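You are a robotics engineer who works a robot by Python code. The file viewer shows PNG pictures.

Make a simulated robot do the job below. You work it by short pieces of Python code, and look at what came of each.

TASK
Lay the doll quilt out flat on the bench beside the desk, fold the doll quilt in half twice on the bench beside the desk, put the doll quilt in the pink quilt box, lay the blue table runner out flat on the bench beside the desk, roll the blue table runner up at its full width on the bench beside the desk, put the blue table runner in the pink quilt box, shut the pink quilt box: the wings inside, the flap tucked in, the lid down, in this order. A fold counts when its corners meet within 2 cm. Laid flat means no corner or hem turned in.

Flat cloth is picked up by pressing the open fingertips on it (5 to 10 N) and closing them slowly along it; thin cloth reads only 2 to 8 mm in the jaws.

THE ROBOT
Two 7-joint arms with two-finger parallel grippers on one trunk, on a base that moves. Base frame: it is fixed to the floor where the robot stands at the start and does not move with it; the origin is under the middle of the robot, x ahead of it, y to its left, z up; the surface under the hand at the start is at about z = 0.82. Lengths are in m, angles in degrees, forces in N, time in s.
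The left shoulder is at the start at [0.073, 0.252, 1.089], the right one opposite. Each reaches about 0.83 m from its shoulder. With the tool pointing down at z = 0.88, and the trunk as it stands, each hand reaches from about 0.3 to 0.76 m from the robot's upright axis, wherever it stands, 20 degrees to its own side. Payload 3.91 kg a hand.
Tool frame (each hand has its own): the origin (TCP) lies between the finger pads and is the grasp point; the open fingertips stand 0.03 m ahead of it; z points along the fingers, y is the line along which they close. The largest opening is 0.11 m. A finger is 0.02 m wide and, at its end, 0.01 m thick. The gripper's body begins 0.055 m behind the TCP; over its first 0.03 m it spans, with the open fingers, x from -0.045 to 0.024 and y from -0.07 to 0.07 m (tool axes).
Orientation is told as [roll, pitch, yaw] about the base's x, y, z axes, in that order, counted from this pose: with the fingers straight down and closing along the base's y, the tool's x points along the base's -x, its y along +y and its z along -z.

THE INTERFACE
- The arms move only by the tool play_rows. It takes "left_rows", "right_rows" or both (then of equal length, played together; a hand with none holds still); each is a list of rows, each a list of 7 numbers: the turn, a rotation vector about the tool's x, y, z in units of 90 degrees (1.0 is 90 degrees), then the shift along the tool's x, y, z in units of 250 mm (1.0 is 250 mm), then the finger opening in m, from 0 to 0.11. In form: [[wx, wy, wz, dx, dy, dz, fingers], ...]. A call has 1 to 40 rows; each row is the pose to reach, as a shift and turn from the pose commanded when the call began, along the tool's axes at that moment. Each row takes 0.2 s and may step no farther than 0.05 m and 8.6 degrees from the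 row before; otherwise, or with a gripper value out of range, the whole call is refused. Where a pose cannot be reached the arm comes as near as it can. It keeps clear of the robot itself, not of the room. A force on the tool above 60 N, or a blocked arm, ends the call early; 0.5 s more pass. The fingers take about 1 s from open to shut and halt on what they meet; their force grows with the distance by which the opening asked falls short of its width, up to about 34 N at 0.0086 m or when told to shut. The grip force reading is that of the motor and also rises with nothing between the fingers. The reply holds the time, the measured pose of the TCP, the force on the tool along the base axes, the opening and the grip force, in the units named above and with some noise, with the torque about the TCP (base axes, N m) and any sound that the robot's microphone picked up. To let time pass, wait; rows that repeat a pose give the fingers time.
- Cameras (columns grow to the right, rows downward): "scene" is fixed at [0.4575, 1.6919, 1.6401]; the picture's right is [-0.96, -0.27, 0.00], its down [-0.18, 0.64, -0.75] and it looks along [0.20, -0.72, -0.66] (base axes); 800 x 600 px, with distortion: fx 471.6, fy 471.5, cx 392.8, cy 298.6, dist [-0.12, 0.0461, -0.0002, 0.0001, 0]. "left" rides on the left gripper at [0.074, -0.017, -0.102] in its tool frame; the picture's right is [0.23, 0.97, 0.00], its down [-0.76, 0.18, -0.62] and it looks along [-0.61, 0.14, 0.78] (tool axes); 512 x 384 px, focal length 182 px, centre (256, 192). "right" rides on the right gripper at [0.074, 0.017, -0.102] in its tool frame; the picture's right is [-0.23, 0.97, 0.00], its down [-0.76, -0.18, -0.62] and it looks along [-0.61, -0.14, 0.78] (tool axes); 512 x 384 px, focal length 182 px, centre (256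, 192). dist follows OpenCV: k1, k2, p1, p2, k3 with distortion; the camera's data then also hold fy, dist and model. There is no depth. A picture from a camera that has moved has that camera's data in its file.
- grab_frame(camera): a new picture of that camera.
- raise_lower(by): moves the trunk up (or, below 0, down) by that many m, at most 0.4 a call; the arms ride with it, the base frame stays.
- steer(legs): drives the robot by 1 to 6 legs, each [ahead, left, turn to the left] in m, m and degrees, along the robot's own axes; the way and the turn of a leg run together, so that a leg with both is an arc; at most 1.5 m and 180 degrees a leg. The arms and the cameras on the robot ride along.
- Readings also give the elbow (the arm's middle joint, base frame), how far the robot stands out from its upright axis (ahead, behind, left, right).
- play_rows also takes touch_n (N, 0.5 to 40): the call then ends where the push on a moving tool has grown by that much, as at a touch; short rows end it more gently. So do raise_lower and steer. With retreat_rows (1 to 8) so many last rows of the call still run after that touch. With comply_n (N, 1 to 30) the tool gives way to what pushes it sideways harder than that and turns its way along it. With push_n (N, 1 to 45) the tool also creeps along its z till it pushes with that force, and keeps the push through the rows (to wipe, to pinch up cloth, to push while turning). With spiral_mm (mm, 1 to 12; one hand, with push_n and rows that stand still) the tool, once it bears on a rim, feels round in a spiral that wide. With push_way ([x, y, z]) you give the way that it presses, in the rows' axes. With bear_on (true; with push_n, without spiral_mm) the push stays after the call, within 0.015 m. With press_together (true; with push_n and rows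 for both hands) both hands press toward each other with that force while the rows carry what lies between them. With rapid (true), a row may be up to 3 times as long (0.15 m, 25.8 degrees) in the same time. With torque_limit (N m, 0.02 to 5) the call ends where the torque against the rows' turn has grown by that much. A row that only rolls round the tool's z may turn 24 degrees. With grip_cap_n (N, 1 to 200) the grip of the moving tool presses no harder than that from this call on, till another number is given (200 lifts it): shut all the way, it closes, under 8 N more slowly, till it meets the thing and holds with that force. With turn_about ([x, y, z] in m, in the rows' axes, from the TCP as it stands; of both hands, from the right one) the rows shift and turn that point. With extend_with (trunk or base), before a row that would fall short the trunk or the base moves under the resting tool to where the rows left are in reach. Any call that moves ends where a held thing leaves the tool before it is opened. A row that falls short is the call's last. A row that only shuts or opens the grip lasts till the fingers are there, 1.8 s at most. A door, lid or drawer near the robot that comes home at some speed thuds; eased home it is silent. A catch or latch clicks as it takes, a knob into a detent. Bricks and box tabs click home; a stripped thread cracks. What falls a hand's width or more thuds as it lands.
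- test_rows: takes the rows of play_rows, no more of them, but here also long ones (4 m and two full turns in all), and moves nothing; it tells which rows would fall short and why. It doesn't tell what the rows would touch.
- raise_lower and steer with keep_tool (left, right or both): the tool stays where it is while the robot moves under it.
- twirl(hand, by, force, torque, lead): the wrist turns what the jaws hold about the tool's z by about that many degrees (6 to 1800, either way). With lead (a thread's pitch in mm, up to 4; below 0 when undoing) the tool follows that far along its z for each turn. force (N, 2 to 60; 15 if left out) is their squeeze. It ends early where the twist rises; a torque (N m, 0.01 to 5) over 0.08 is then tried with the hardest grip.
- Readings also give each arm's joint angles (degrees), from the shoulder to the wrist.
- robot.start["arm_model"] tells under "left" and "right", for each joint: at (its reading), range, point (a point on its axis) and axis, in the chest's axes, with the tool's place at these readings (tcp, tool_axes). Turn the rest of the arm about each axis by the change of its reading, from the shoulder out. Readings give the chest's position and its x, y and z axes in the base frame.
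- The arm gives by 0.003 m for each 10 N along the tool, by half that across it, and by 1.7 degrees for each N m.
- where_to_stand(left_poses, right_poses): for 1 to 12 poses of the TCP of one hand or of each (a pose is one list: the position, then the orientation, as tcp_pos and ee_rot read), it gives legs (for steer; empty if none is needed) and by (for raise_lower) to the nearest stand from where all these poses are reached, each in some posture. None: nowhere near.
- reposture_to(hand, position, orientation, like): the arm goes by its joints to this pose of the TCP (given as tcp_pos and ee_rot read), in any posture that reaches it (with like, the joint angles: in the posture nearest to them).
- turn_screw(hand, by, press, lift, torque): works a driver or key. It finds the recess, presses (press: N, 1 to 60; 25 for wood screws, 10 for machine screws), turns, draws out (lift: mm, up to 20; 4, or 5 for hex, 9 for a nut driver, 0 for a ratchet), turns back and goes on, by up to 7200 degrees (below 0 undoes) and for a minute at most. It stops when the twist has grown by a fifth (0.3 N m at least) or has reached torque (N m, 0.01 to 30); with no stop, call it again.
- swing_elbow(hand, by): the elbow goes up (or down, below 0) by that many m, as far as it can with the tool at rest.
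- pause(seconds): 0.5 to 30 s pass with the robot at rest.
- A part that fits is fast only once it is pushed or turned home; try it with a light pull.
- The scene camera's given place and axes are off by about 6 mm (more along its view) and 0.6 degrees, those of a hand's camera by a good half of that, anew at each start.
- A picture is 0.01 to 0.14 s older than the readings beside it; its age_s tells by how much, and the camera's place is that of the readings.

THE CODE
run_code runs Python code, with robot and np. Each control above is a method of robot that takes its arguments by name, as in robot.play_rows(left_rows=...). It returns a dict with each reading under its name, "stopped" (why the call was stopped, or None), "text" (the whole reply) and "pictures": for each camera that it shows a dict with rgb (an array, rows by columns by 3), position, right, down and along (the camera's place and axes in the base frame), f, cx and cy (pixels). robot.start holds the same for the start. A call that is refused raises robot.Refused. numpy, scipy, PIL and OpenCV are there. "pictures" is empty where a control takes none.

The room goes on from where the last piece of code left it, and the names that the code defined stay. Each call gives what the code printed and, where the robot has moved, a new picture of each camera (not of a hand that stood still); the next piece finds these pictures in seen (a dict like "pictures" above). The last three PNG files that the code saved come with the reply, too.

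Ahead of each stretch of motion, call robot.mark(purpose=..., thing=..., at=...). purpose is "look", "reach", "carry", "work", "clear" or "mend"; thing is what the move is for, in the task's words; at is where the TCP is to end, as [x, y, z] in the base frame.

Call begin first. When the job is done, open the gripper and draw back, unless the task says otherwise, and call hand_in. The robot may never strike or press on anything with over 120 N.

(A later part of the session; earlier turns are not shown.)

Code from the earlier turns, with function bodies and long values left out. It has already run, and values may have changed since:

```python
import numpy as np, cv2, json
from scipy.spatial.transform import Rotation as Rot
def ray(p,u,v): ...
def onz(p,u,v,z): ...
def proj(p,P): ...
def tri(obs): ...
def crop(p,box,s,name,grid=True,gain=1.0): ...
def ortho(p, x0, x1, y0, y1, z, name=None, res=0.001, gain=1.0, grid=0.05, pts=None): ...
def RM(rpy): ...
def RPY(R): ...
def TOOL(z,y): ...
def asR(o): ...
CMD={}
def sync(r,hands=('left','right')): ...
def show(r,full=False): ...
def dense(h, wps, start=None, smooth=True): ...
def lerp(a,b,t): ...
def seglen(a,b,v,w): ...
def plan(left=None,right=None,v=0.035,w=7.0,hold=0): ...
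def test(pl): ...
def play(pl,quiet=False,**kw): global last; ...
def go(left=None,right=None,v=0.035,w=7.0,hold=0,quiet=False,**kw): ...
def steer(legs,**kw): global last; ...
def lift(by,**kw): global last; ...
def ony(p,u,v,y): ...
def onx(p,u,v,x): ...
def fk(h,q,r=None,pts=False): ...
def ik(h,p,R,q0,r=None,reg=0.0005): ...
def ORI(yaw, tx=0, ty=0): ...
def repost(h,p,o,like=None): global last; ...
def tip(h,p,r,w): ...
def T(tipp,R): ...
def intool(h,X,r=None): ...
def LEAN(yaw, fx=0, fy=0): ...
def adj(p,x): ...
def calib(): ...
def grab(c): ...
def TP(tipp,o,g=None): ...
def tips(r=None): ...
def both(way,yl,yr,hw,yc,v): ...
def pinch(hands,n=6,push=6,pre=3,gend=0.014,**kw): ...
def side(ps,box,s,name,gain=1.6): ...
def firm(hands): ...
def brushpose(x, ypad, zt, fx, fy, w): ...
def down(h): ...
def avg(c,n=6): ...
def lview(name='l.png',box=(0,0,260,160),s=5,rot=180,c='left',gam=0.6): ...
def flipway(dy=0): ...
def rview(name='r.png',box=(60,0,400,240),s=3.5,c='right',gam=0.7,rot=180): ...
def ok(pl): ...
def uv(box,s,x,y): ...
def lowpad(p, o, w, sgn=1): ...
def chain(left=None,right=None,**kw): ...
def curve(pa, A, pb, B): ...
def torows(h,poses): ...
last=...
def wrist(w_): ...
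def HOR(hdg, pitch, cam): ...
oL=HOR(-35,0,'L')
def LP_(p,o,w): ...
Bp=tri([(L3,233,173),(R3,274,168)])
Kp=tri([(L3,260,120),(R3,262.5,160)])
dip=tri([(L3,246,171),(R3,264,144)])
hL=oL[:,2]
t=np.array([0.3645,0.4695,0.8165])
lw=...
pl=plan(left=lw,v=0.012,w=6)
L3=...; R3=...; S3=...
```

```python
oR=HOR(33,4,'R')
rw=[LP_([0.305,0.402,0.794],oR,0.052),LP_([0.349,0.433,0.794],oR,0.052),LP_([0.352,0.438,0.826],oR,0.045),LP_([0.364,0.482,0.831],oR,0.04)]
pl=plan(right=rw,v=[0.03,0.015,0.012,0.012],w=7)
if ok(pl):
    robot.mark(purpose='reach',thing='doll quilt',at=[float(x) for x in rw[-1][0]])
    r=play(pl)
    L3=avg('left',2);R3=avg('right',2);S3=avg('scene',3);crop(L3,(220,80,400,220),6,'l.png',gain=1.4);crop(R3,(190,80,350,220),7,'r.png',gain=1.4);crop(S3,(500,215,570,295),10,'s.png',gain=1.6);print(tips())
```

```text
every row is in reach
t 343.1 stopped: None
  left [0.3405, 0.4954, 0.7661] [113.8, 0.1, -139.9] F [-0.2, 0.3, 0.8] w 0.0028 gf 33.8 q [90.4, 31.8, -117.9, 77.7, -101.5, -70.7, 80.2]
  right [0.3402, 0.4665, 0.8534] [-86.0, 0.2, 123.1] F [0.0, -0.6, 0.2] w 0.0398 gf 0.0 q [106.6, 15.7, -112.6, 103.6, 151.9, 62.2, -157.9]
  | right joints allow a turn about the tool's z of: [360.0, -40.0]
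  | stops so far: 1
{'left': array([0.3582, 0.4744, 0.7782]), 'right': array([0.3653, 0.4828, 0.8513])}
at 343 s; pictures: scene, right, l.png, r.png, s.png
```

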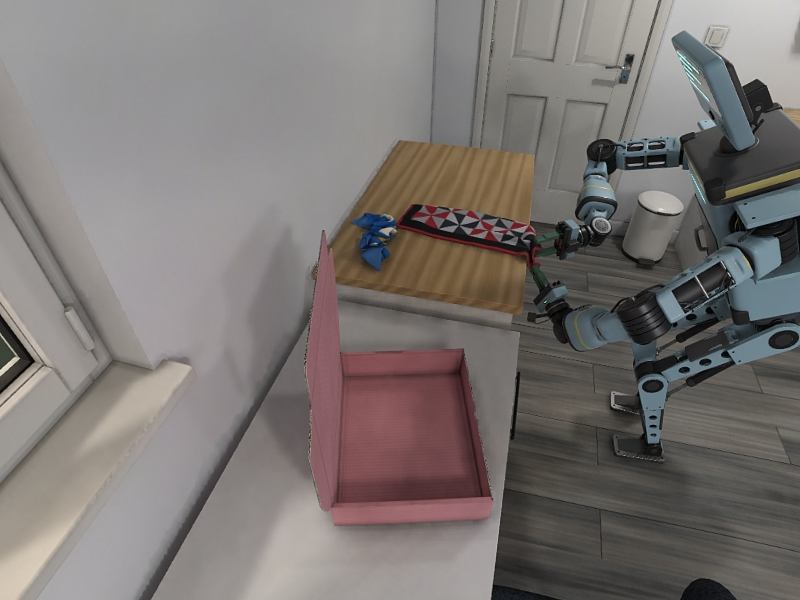

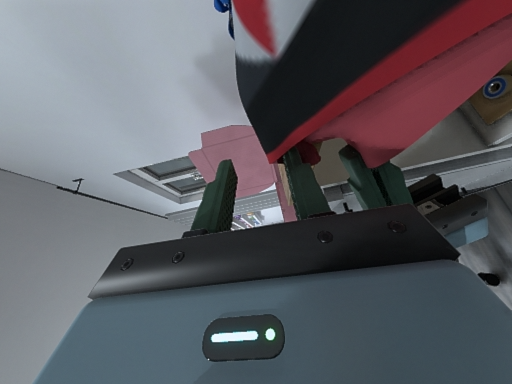

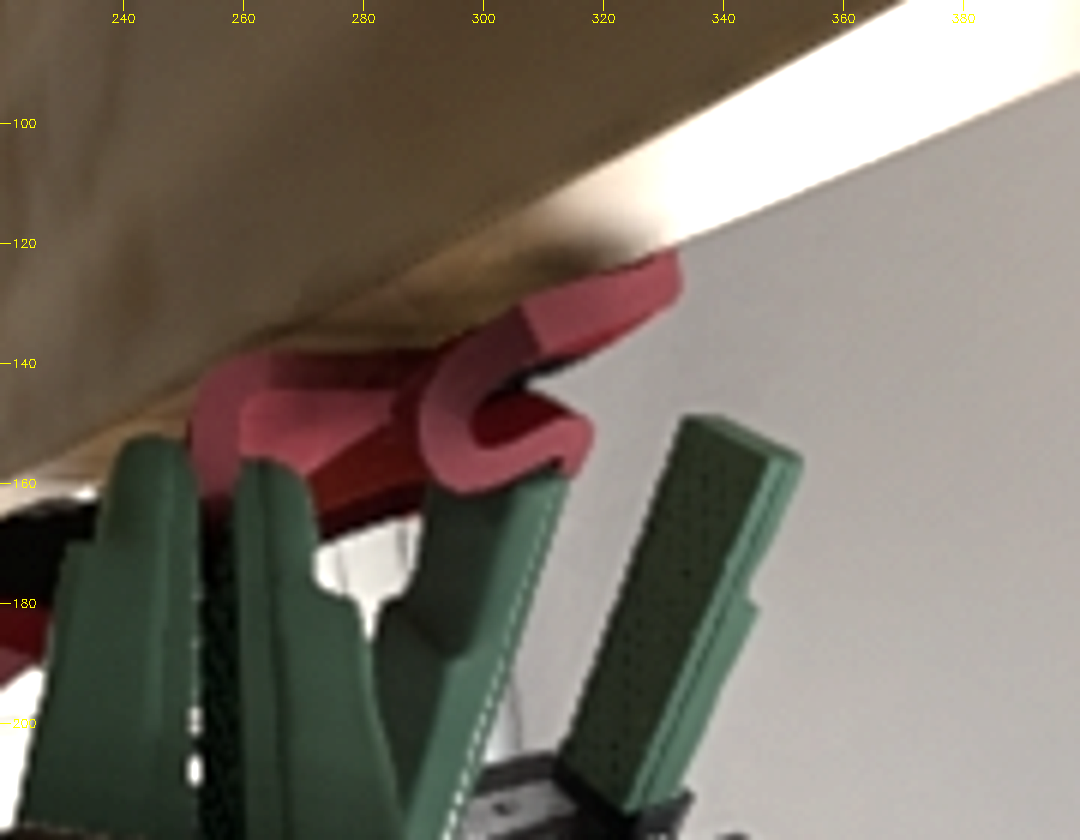

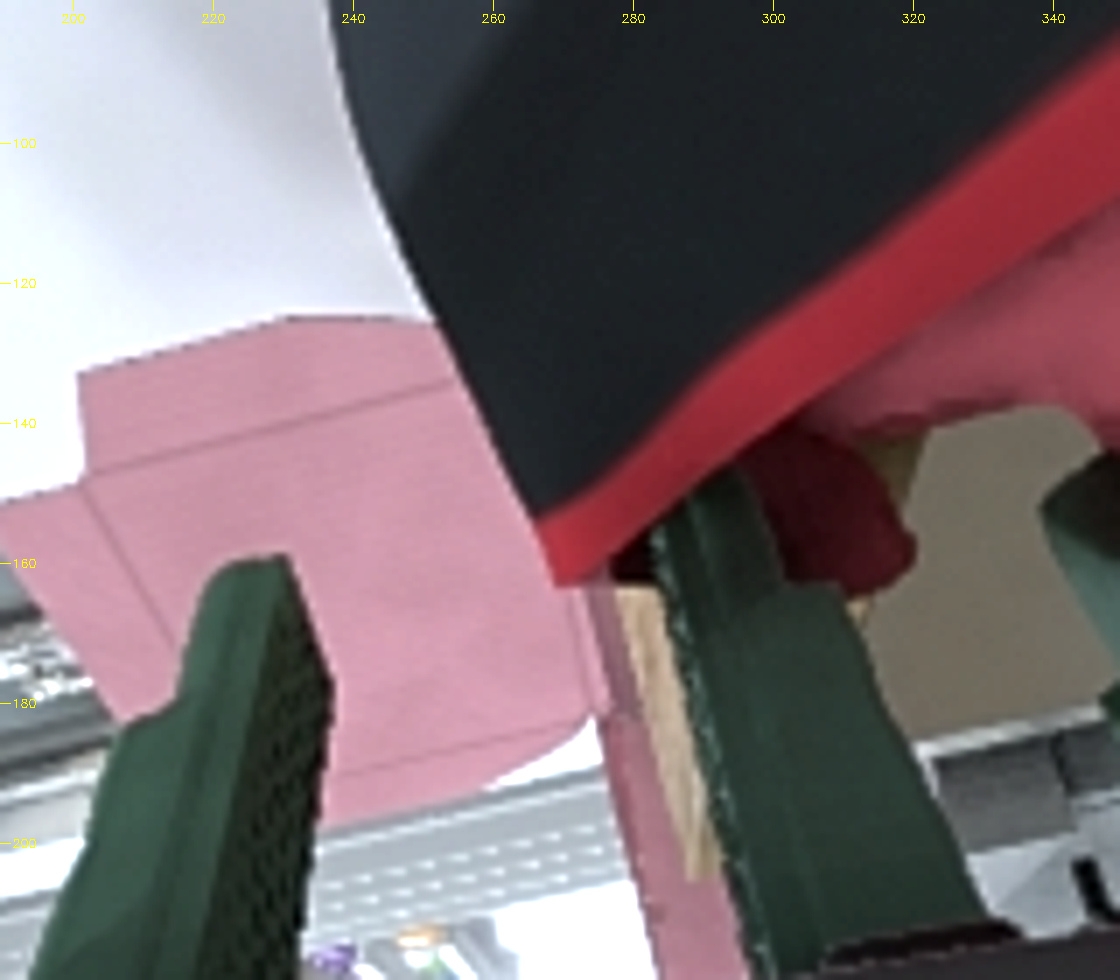

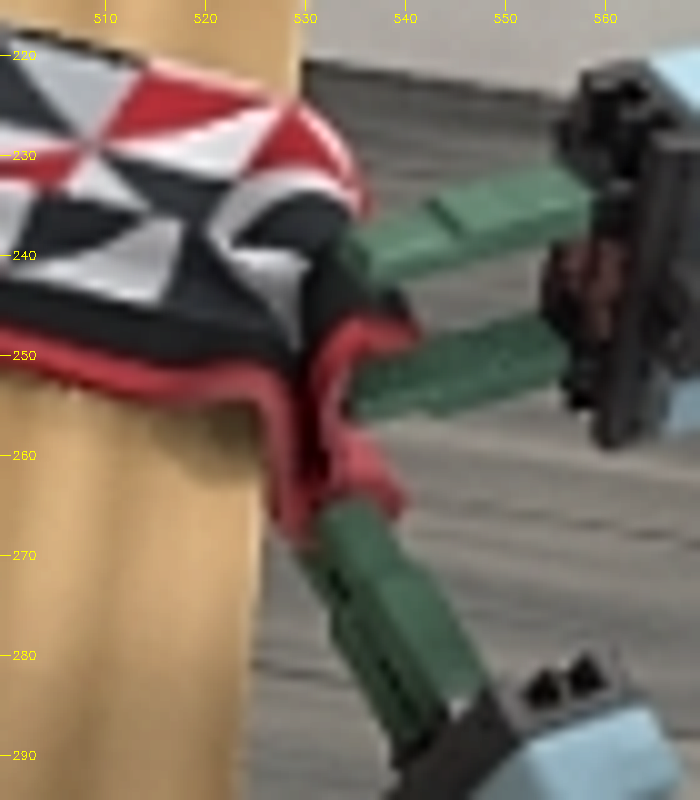

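```python
t=np.array([0.363,0.479,0.838])
r=play(plan(right=[TP(t+[0,0,0.004],oR,0.02),TP(t,oR,0.0)],v=0.012,hold=2),grip_cap_n=30)
def ROLL(o,a): return o@Rot.from_euler('z',a,degrees=True).as_matrix()
oE=HOR(-10,4,'L')
def Ro(hdg,pitch,a): return ROLL(HOR(hdg,pitch,'R'),a)
print(np.round(Ro(-10,4,180)-oE,3).max())
rw=[TP([0.36,0.465,0.885],Ro(28,6,25),0),TP([0.365,0.40,0.945],Ro(18,8,65),0),TP([0.37,0.31,0.95],Ro(8,8,105),0),TP([0.37,0.225,0.905],Ro(4,6,145),0),TP([0.37,0.175,0.85],Ro(0,4,178),0)]
lw=[CMD['left'],TP([0.35,0.478,0.795],HOR(-44,-12,'L'),0),TP([0.358,0.48,0.825],HOR(-38,0,'L'),0),TP([0.37,0.48,0.832],HOR(-35,3,'L'),0),TP([0.374,0.48,0.834],HOR(-35,4,'L'),0)]
pl=plan(left=lw,right=rw,v=0.028,w=7.5)
if float(last['right_gripper_width'])>0.001 and ok(pl):
    robot.mark(purpose='work',thing='doll quilt',at=[float(x) for x in rw[-1][0]])
    r=play(pl,grip_cap_n=30)
    L3=avg('left',2);R3=avg('right',2);S3=avg('scene',3);crop(S3,(390,160,590,300),6,'s.png',gain=1.6);print(tips())
```

```text
t 344.6 stopped: None
  left [0.3404, 0.4953, 0.7661] [113.8, 0.1, -139.9] F [-0.6, -0.4, 0.5] w 0.0028 gf 34.1 q [90.4, 31.8, -117.9, 77.7, -101.5, -70.7, 80.2]
  right [0.3395, 0.4618, 0.8401] [-86.0, 0.2, 123.0] F [-0.4, 0.0, -0.3] w 0.0033 gf 24.8 q [105.1, 15.9, -113.2, 102.7, 149.7, 62.1, -157.0]
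  | right joints allow a turn about the tool's z of: [360.0, -50.0]
  | stops so far: 1
-0.0
every row is in reach
t 350.8 stopped: None
  left [0.3482, 0.4953, 0.8358] [86.3, 0.0, -125.3] F [-0.1, -2.8, 0.2] w 0.0028 gf 33.9 q [105.5, 44.0, -115.1, 112.0, -49.7, -46.3, 35.5]
  right [0.3394, 0.177, 0.854] [86.0, -1.7, -89.7] F [0.3, 3.3, -1.2] w 0.0025 gf 34.1 q [29.6, 15.1, -16.4, 122.1, 154.0, 37.6, -54.9]
  | left joints allow a turn about the tool's z of: [220.0, -310.0]
  | right joints allow a turn about the tool's z of: [240.0, -210.0]
  | stops so far: 1
{'left': array([0.3726, 0.478 , 0.8339]), 'right': array([0.3693, 0.1771, 0.8519])}
at 351 s; pictures: scene, right, left, s.png
```

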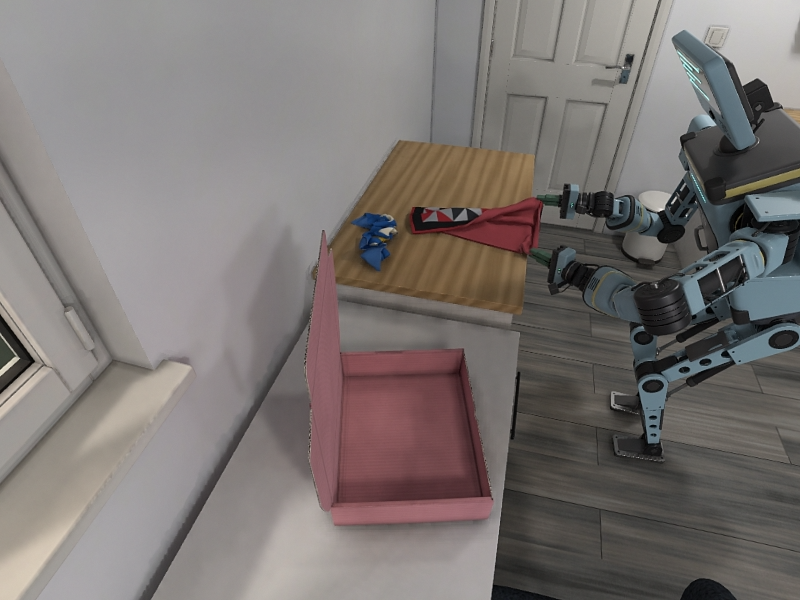

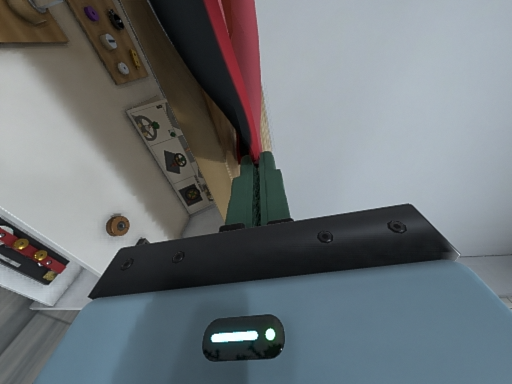

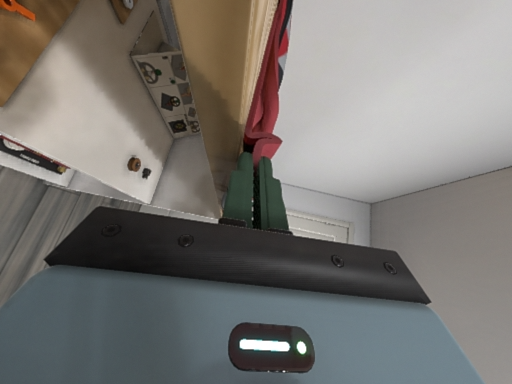

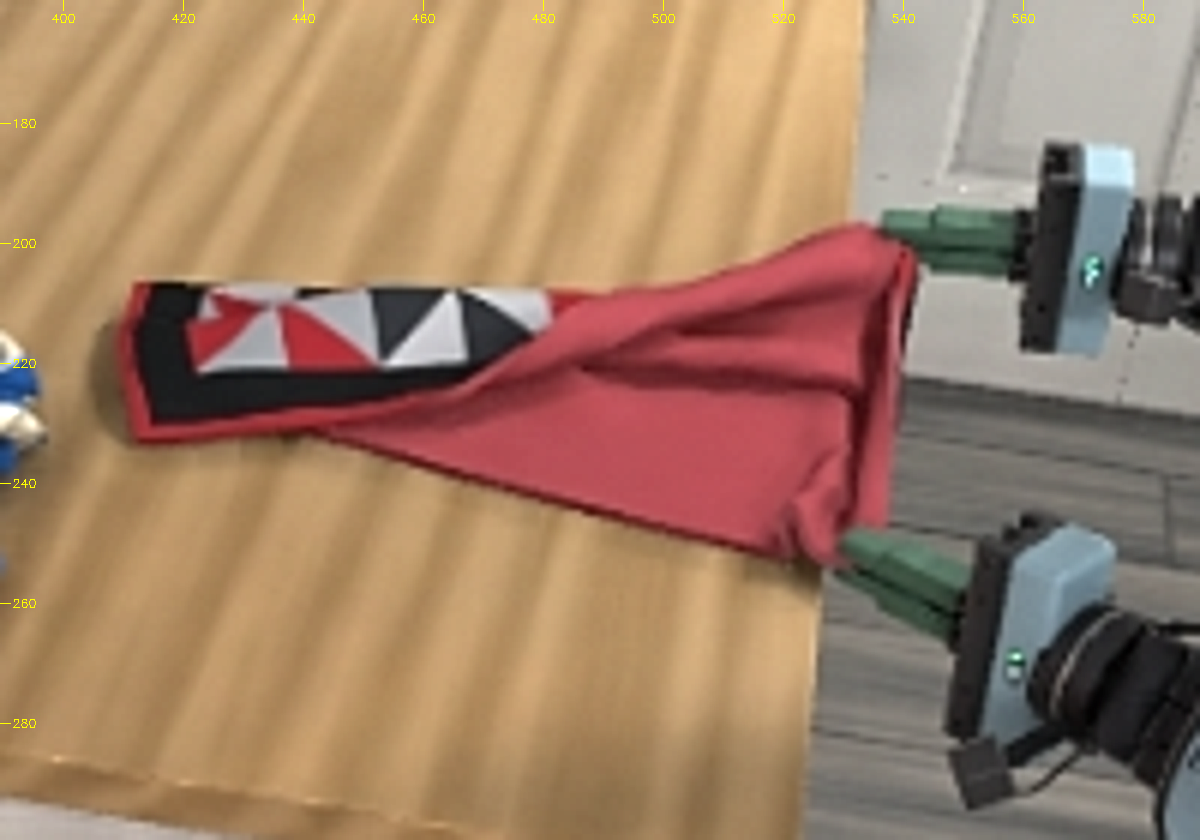

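```python
def Ry(a): return Rot.from_euler('y',a,degrees=True).as_matrix()
def Rz(a): return Rot.from_euler('z',a,degrees=True).as_matrix()
oL0=HOR(-35,0,'L');oR0=HOR(5,0,'L');HW=0.1465
def two(x,y,z,pit,psi=0,g=0,hw=None,dl=(0,0,0),dr=(0,0,0)):
    e=Rz(psi)@[0,1,0]*(hw or HW);c=np.array([x,y,z])
    return TP(c+e+dl,Rz(psi)@Ry(pit)@oL0,g),TP(c-e+dr,Rz(psi)@Ry(pit)@oR0,g)
def tw(L_): return dict(left=[a for a,b in L_],right=[b for a,b in L_])
W=[two(0.39,0.335,0.90,12),two(0.43,0.36,1.05,30),two(0.44,0.385,1.20,38),two(0.42,0.40,1.315,40),two(0.345,0.405,1.315,40)]
pl=plan(**tw(W),v=[0.025,0.035,0.035,0.03,0.018],w=7)
if ok(pl):
    robot.mark(purpose='work',thing='doll quilt',at=[float(x) for x in W[-1][0][0]])
    r=play(pl,grip_cap_n=30)
    S3=grab('scene');crop(S3,(440,30,660,300),3,'s.png',gain=1.6);print(tips())
```

```text
right hand would fall short: row 3, 4, 5, 6, 7, 8, 9, 10, 11, 12, 13, 14, 15, 16, 17, 18, 19, 20, 21, 22 (row 3: joint 5 at its end (1 is at the shoulder); short by 0.009 m and 2.0 degrees; another posture of the arm reaches the last pose; with extend_with the robot looks for a place from which the rows are in reach)
at 351 s; pictures: scene
```

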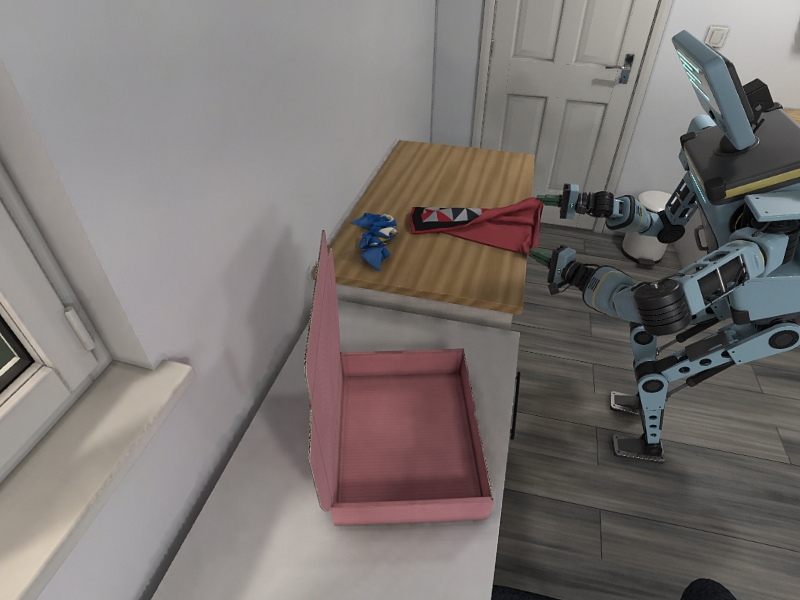

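```python
q0=np.array(last['right_joint angles'])
P_,R_,J=fk('right',q0,pts=True);fa=J[5]-J[3];print(np.round(J,3),fa/np.linalg.norm(fa),last['right_elbow'])
for seed in([30,15,-16,122,154,-20,-55],[60,50,-40,120,130,-40,-30],[110,40,-85,110,40,-60,120],[100,50,-80,120,60,-60,100]):
    print('seed',seed)
    q=seed
    for w_ in W:
        q,e=ik('right',w_[1][0],w_[1][1],q);print('  ',q,e)
```

```text
[[-0.138  0.213  1.083]
 [-0.138  0.143  1.083]
 [-0.141  0.117  0.987]
 [-0.117  0.065  0.759]
 [-0.022  0.099  0.776]
 [ 0.15   0.176  0.866]
 [ 0.205  0.176  0.862]] [0.8672 0.3595 0.3447] [-0.1175, 0.0647, 0.7586]
seed [30, 15, -16, 122, 154, -20, -55]
   [ 89.9  54.6 -83.7 125.7 162.   65.5   2.6] 0.889
   [  77.2  -21.     3.5  115.7  162.   100.3 -101.9] 0.981
   [107.  -21.    8.   94.1 160.6 113.  -97.6] 0.917
   [128.6 -21.   13.   73.6 158.4 113.  -94.1] 2.432
   [116.9 -21.    1.8  98.3 161.3 113.  -92. ] 7.402
seed [60, 50, -40, 120, 130, -40, -30]
   [ 90.   54.6 -83.8 125.7 162.   65.5   2.7] 0.889
   [  77.2  -21.     3.5  115.7  162.   100.3 -101.9] 0.981
   [107.  -21.    8.   94.1 160.6 113.  -97.6] 0.917
   [128.6 -21.   13.   73.6 158.4 113.  -94.1] 2.432
   [116.9 -21.    1.8  98.3 161.3 113.  -92. ] 7.402
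seed [110, 40, -85, 110, 40, -60, 120]
   [ 77.   52.4 -66.3 126.2 -12.4 -63.8 170. ] 0.0
   [104.4  41.  -55.4 116.2  36.3 -84.1 147.8] 0.0
   [125.9  26.9 -50.4  93.3  52.4 -98.8 137.5] 0.0
   [ 141.8   17.7  -48.7   74.    56.7 -105.4  130.8] 0.0
   [ 143.5   22.1  -48.5   89.4   64.5 -113.   142.2] 0.0
seed [100, 50, -80, 120, 60, -60, 100]
   [ 67.1  48.8 -54.4 126.2 -11.8 -62.2 161.5] 0.0
   [ 97.4  36.5 -46.1 116.2  32.5 -88.4 141.5] 0.0
   [ 121.2   22.9  -42.5   93.3   46.1 -103.5  133.3] 0.0
   [ 138.4   14.4  -41.3   74.    49.6 -109.3  127.7] 0.0
   [ 143.5   22.1  -48.5   89.4   64.5 -113.   142.2] 0.0
at 351 s; pictures: none, as the robot has not moved
```

```python
def mk(a1,a2,a3):
    Wl=[two(0.38,0.33,0.86,4)[0],two(0.385,0.335,0.885,8)[0],two(0.40,0.345,0.93,14)[0]]+[w_[0] for w_ in W[1:]]
    Wr=[TP([0.378,0.20,0.885],HOR(*a1,'L'),0),TP([0.385,0.215,0.91],HOR(*a2,'L'),0),TP([0.40,0.22,0.94],HOR(*a3,'L'),0)]+[w_[1] for w_ in W[1:]]
    return plan(left=Wl,right=Wr,v=0.035,w=7.5)
for a in[((22,-22),(36,-8),(28,14)),((18,-16),(30,-4),(24,15)),((25,-28),(42,-10),(32,14))]:
    pl=mk(*a);q=q0.copy()
    for k,(p_,R_,g_) in enumerate(pl['right']):
        q,e=ik('right',p_,R_,q,reg=0.002)
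        if k%3==2: print(k,q,e)
    print(len(pl['right']));ok(pl)
```

```text
2 [ 28.5  16.6 -12.2 114.4 154.9   8.  -49.4] 0.0
5 [ 34.   25.8 -15.7 109.3 160.3  -5.6 -43.2] 0.0
8 [ 55.4  52.1 -40.8 116.  162.   11.8 -17.6] 0.001
11 [ 141.2   53.9 -132.3  122.3  162.    37.    28.2] 0.006
14 [ 160.2   45.5 -145.   118.9  162.    34.5   51.4] 6.392
17 [ 168.    39.9 -144.2  106.3  162.    13.2   66.4] 10.241
20 [ 168.    32.9 -111.8   93.3   86.6  -61.5  151.3] 0.0
23 [168.   28.2 -99.8  79.9  92.2 -74.3 141.3] 0.0
26 [168.   29.8 -89.2  84.8  90.4 -85.  144.8] 0.0
28
every row is in reach
2 [ 29.3  17.8 -13.4 115.3 155.9  10.1 -49.7] 0.0
5 [ 39.6  36.9 -24.6 116.2 162.   11.4 -35.6] 0.001
8 [108.1  60.8 -98.  122.8 162.   37.7   9.5] 0.009
11 [ 156.8   45.5 -145.   121.4  162.    40.2   47. ] 4.495
14 [ 168.    42.4 -145.   109.9  162.    15.2   63.7] 9.373
17 [ 168.    34.9 -115.5   99.3   81.1  -57.7  157.3] 0.0
20 [ 168.    30.2 -103.7   85.    90.9  -70.   144.5] 0.0
23 [168.   28.  -92.4  79.7  91.2 -81.9 141.5] 0.0
26
right hand would fall short: row 11, 12, 13, 14, 15, 16, 17, 18, 19, 20, 21, 22, 23, 24, 25, 26 (row 11: joint 3, 5 at its end (1 is at the shoulder); short by 0.025 m and 5.0 degrees; another posture of the arm reaches the last pose; with extend_with the robot looks for a place from which the rows are in reach)
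2 [ 27.9  15.1 -11.3 113.8 153.9   6.9 -49.4] 0.0
5 [ 32.1  13.   -7.7 100.6 157.4 -23.2 -49.1] 0.0
8 [ 41.5  37.9 -23.4 107.  162.  -10.2 -31.3] 0.0
11 [ 70.9  59.3 -56.6 116.  162.   12.5  -7.2] 0.002
14 [ 154.9   46.9 -145.   121.8  162.    36.    40.9] 0.492
17 [ 161.1   45.4 -145.   118.   162.    32.3   52.5] 6.695
20 [ 168.    39.9 -144.2  106.3  162.    13.2   66.4] 10.241
23 [ 168.    32.9 -111.8   93.3   86.6  -61.5  151.3] 0.0
26 [168.   28.2 -99.8  79.9  92.2 -74.3 141.3] 0.0
29 [168.   29.8 -89.2  84.8  90.4 -85.  144.8] 0.0
31
every row is in reach
at 351 s; pictures: scene
```

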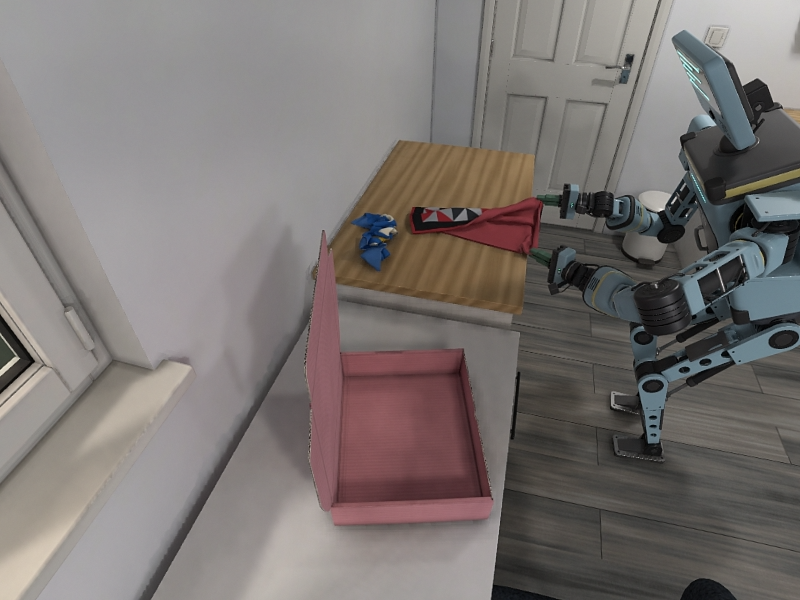

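```python
pl=mk((25,-28),(42,-10),(32,14))
robot.mark(purpose='work',thing='doll quilt',at=[float(x) for x in W[-1][0][0]])
r=play(pl,grip_cap_n=30)
S3=grab('scene');crop(S3,(440,30,660,300),3,'s.png',gain=1.6);print(tips())
```

```text
t 359.6 stopped: None
  left [0.3268, 0.5678, 1.3304] [55.7, -21.7, -118.4] F [-0.3, -1.1, -0.2] w 0.0028 gf 33.6 q [153.5, 45.9, -71.3, 91.7, 104.0, -72.2, -49.5]
  right [0.3236, 0.2554, 1.3344] [50.2, 3.1, -86.3] F [0.2, 0.4, -0.8] w 0.0025 gf 34.5 q [141.8, 20.2, -45.2, 89.0, 61.2, -115.4, 140.6]
  | left joints allow a turn about the tool's z of: [120.0, -220.0]
  | right joints allow a turn about the tool's z of: [30.0, -320.0]
  | stops so far: 1
{'left': array([0.3456, 0.5505, 1.3147]), 'right': array([0.3465, 0.2579, 1.3152])}
at 360 s; pictures: scene, right, left, s.png
```

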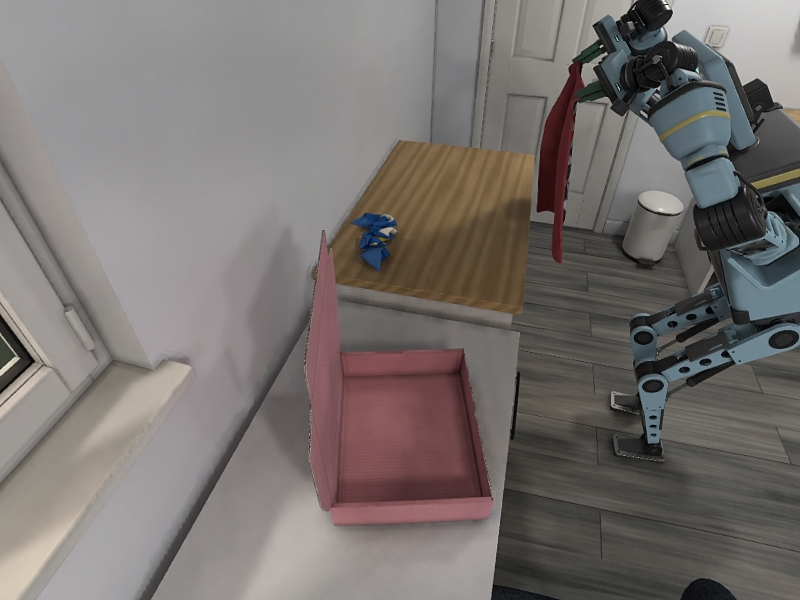

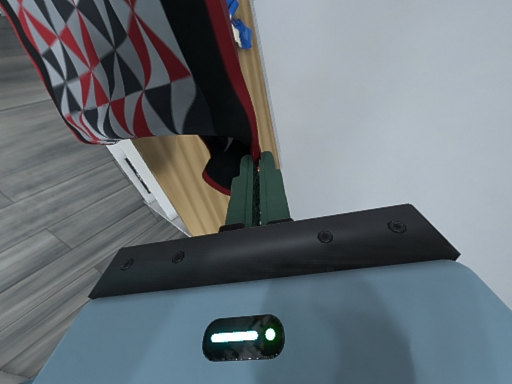

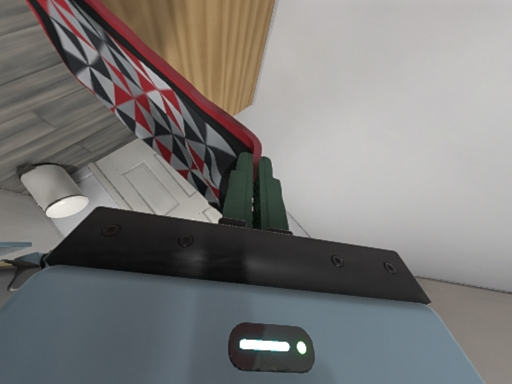

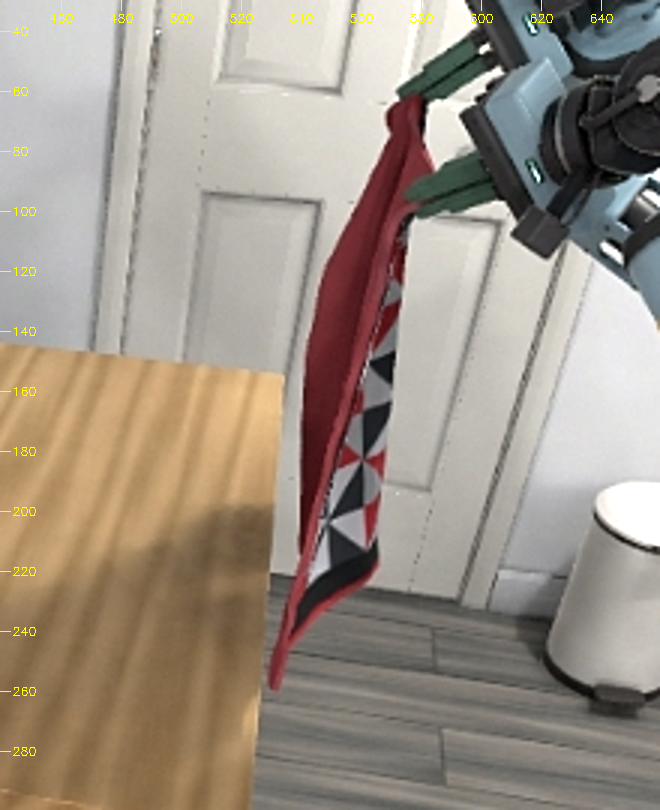

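```python
S3=grab('scene');R3=grab('right');L3=grab('left');print(last['time_s'])
crop(S3,(515,170,595,275),9,'s.png',gain=1.8);crop(R3,(0,0,300,230),4,'r.png',gain=1.5)
for q in[(531,259),(545,232),(565,217),(540,213)]: print(q,np.round(onz(S3,*q,0.85),3))
```

```text
359.6
(531, 259) [0.373 0.538 0.85 ]
(545, 232) [0.337 0.381 0.85 ]
(565, 217) [0.275 0.27  0.85 ]
(540, 213) [0.356 0.268 0.85 ]
at 364 s; pictures: s.png, r.png
```

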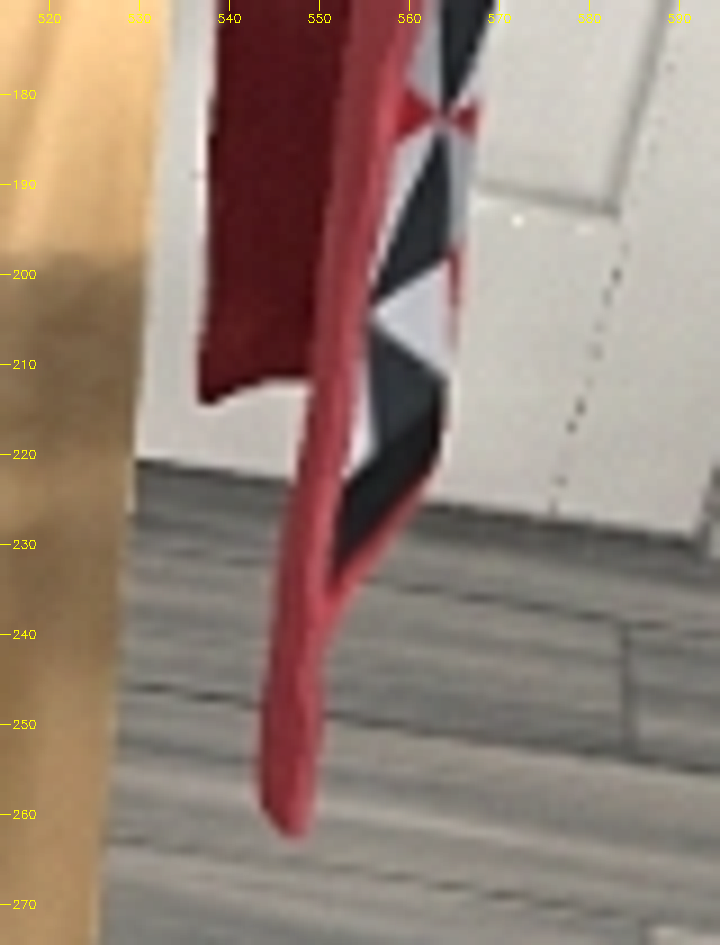

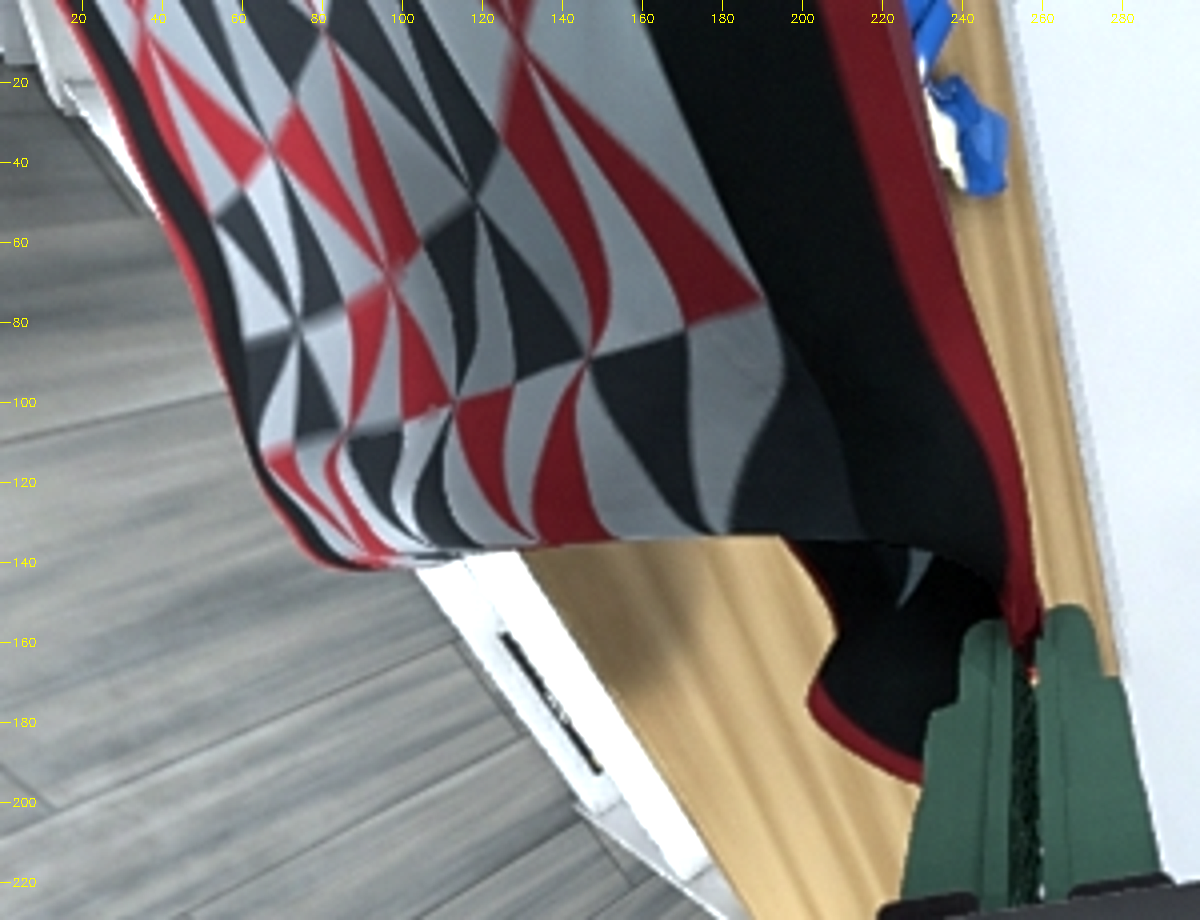

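```python
W=[two(0.32,0.37,1.12,38,-10),two(0.325,0.35,0.94,36,-15),two(0.42,0.395,0.905,40,-14),two(0.51,0.405,0.93,42,-10),two(0.575,0.397,0.99,40,-7.5)]
pl=plan(**tw(W),v=[0.04,0.035,0.022,0.022,0.022],w=7)
if ok(pl):
    robot.mark(purpose='work',thing='doll quilt',at=[float(x) for x in W[-1][0][0]])
    r=play(pl,grip_cap_n=30)
    S3=grab('scene');crop(S3,(420,130,600,340),5,'s.png',gain=1.6);print(tips())
```

```text
right hand would fall short: row 9 (row 9: joint 6, 7 at its end (1 is at the shoulder); short by 0.03 m and 1.0 degrees; another posture of the arm reaches the last pose; with extend_with the robot looks for a place from which the rows are in reach)
at 364 s; pictures: scene
```

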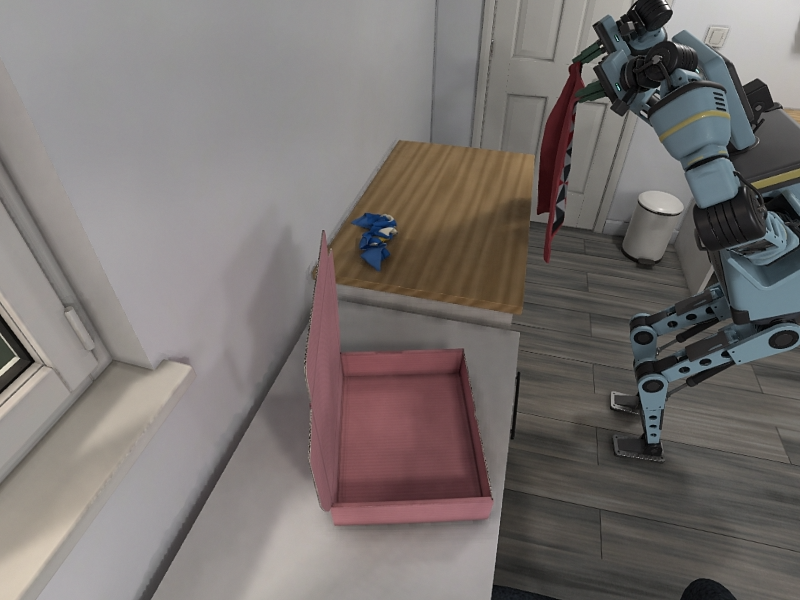

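```python
oR0=HOR(20,0,'L')
W=[two(0.33,0.37,1.12,30,-10),two(0.335,0.35,0.94,27,-15),two(0.425,0.395,0.905,36,-14),two(0.51,0.405,0.93,42,-10),two(0.575,0.397,0.99,40,-7.5)]
pl=plan(**tw(W),v=[0.04,0.035,0.022,0.022,0.022],w=7)
if ok(pl):
    robot.mark(purpose='work',thing='doll quilt',at=[float(x) for x in W[-1][0][0]])
    r=play(pl,grip_cap_n=30)
    S3=grab('scene');crop(S3,(420,130,600,340),5,'s.png',gain=1.6);print(tips())
```

```text
right hand would fall short: row 9, 10, 11, 12 (row 9: joint 4 at its end (1 is at the shoulder); short by 0.009 m and 0.0 degrees; another posture of the arm reaches the last pose; with extend_with the robot looks for a place from which the rows are in reach)
at 364 s; pictures: scene
```

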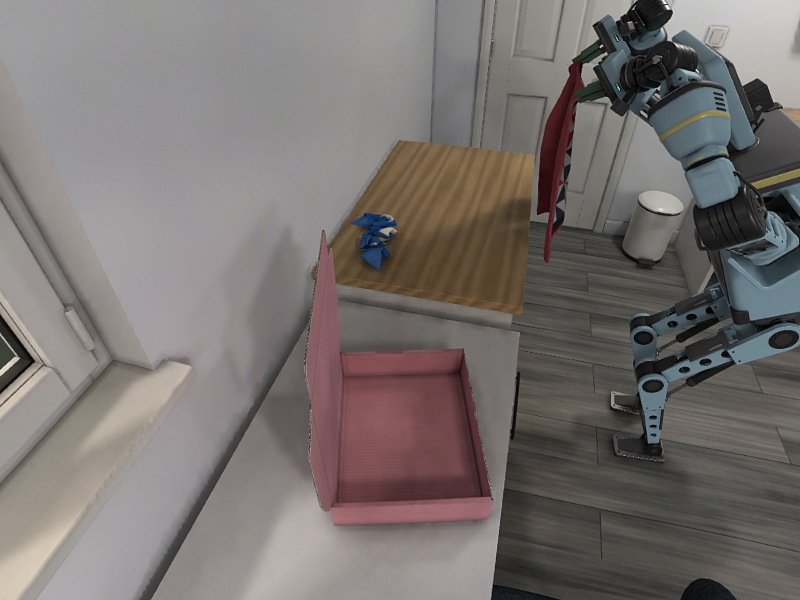

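```python
oR0=HOR(14,0,'L')
W=[two(0.345,0.385,1.2,34,-2),two(0.365,0.36,1.05,32,-10),two(0.375,0.355,0.94,32,-13),two(0.44,0.40,0.905,37,-13),two(0.515,0.407,0.93,42,-10),two(0.575,0.398,0.99,40,-7.5)]
pl=plan(**tw(W),v=[0.035,0.04,0.03,0.02,0.022,0.022],w=7)
if ok(pl):
    robot.mark(purpose='work',thing='doll quilt',at=[float(x) for x in W[-1][0][0]])
    r=play(pl,grip_cap_n=30)
    S3=grab('scene');crop(S3,(420,130,600,340),5,'s.png',gain=1.6);print(tips())
```

```text
every row is in reach
t 370.9 stopped: None
  left [0.577, 0.5617, 1.0061] [55.4, -21.6, -125.5] F [0.2, -1.3, 0.1] w 0.0028 gf 33.8 q [118.6, 25.3, -77.9, 46.2, 115.4, -47.7, -106.0]
  right [0.5341, 0.2477, 1.0093] [51.0, 9.1, -86.9] F [0.1, 0.3, -0.5] w 0.0025 gf 34.1 q [99.7, 19.1, -44.7, 78.9, 33.0, -75.0, 130.5]
  | left joints allow a turn about the tool's z of: [60.0, -290.0]
  | right joints allow a turn about the tool's z of: [80.0, -340.0]
  | stops so far: 1
{'left': array([0.5935, 0.5423, 0.9903]), 'right': array([0.5572, 0.2519, 0.9907])}
at 371 s; pictures: scene, right, left, s.png
```

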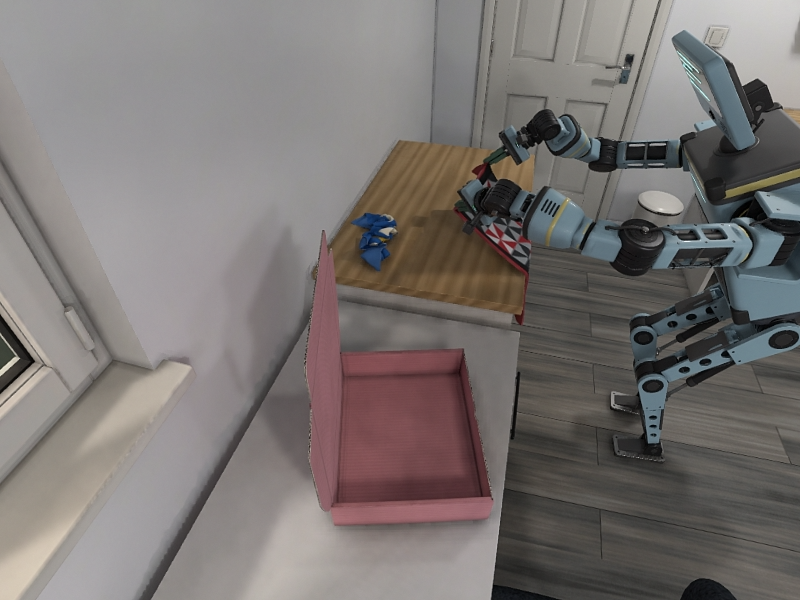

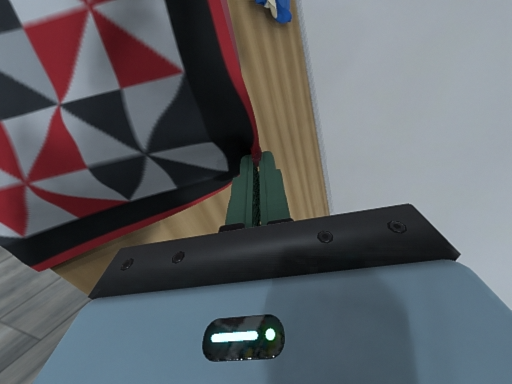

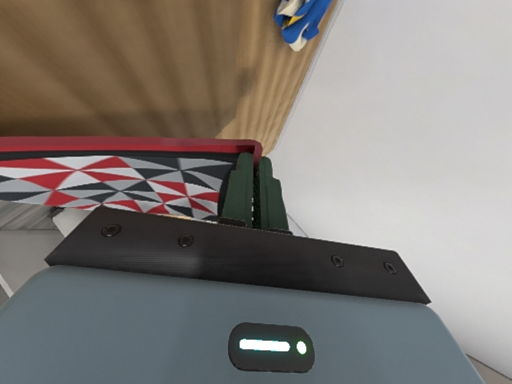

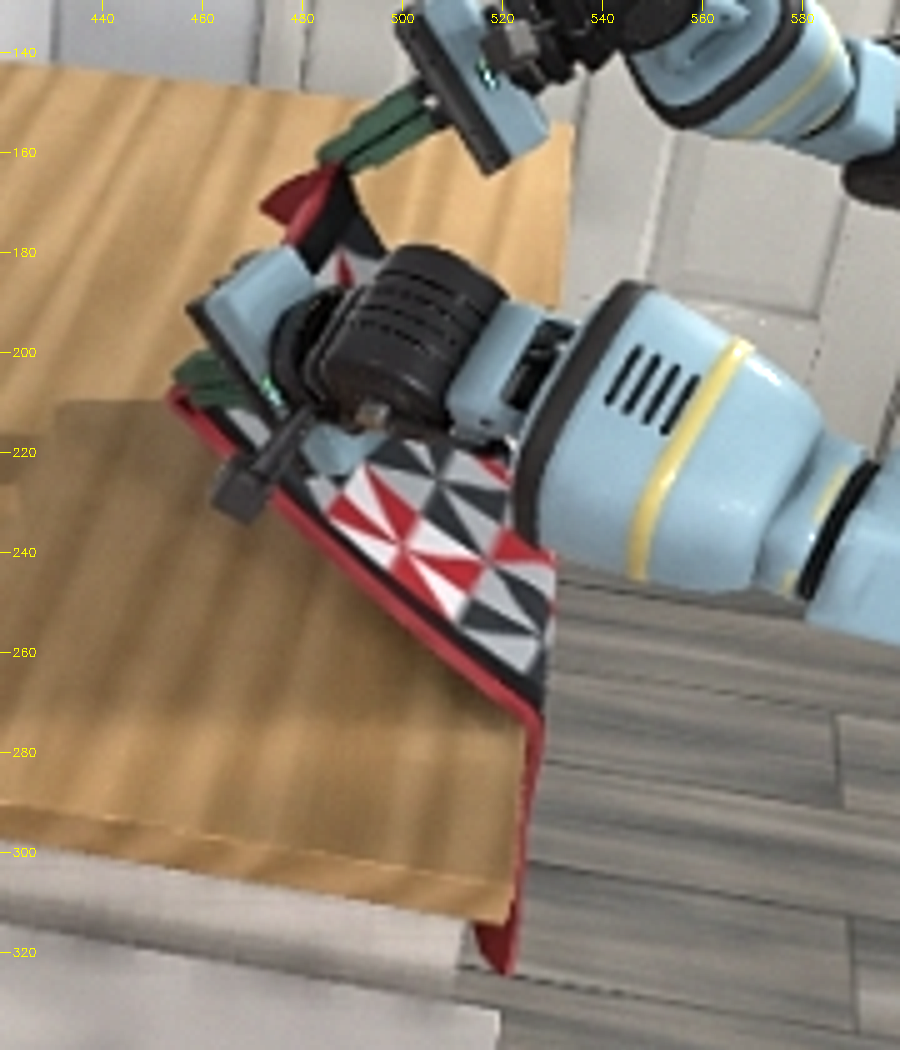

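```python
robot.mark(purpose='work',thing='doll quilt',at=[0.70,0.53,1.03])
r=steer([[0.115,-0.013,0]])
W=[two(0.69,0.384,1.025,34,-7.5)]
pl=plan(**tw(W),v=0.015,w=5)
if ok(pl):
    r=play(pl,grip_cap_n=30)
    S3=avg('scene',3);crop(S3,(420,150,600,320),6,'s.png',gain=1.6);print(tips());R3=grab('right');L3=grab('left')
```

```text
t 373.0 stopped: None
  left [0.6934, 0.55, 1.0046] [55.2, -21.5, -125.4] F [0.0, 0.6, -0.9] w 0.0028 gf 34.2 q [118.6, 25.4, -77.9, 46.3, 115.4, -47.6, -106.0]
  right [0.6501, 0.2358, 1.0074] [50.6, 9.0, -86.8] F [0.3, 1.4, -1.2] w 0.0025 gf 33.9 q [99.9, 19.0, -44.8, 78.6, 33.1, -75.1, 130.3]
  | stops so far: 1
[-0.0991, 0.3788, 0.0] [0.818, 0.307, 0.437, 0.421]
every row is in reach
t 375.1 stopped: None
  left [0.6893, 0.5506, 1.0394] [61.0, -18.9, -127.3] F [-0.6, -1.8, 0.1] w 0.0028 gf 33.5 q [119.2, 28.5, -76.1, 52.6, 113.0, -43.7, -105.0]
  right [0.6453, 0.2356, 1.0424] [56.8, 7.8, -85.9] F [-0.3, 0.9, -0.9] w 0.0025 gf 33.8 q [100.4, 20.0, -44.0, 83.1, 29.7, -74.7, 131.1]
  | left joints allow a turn about the tool's z of: [70.0, -290.0]
  | right joints allow a turn about the tool's z of: [80.0, -360.0]
  | stops so far: 1
{'left': array([0.7073, 0.531 , 1.0256]), 'right': array([0.6702, 0.2396, 1.0261])}
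at 376 s; pictures: scene, right, left, s.png
```

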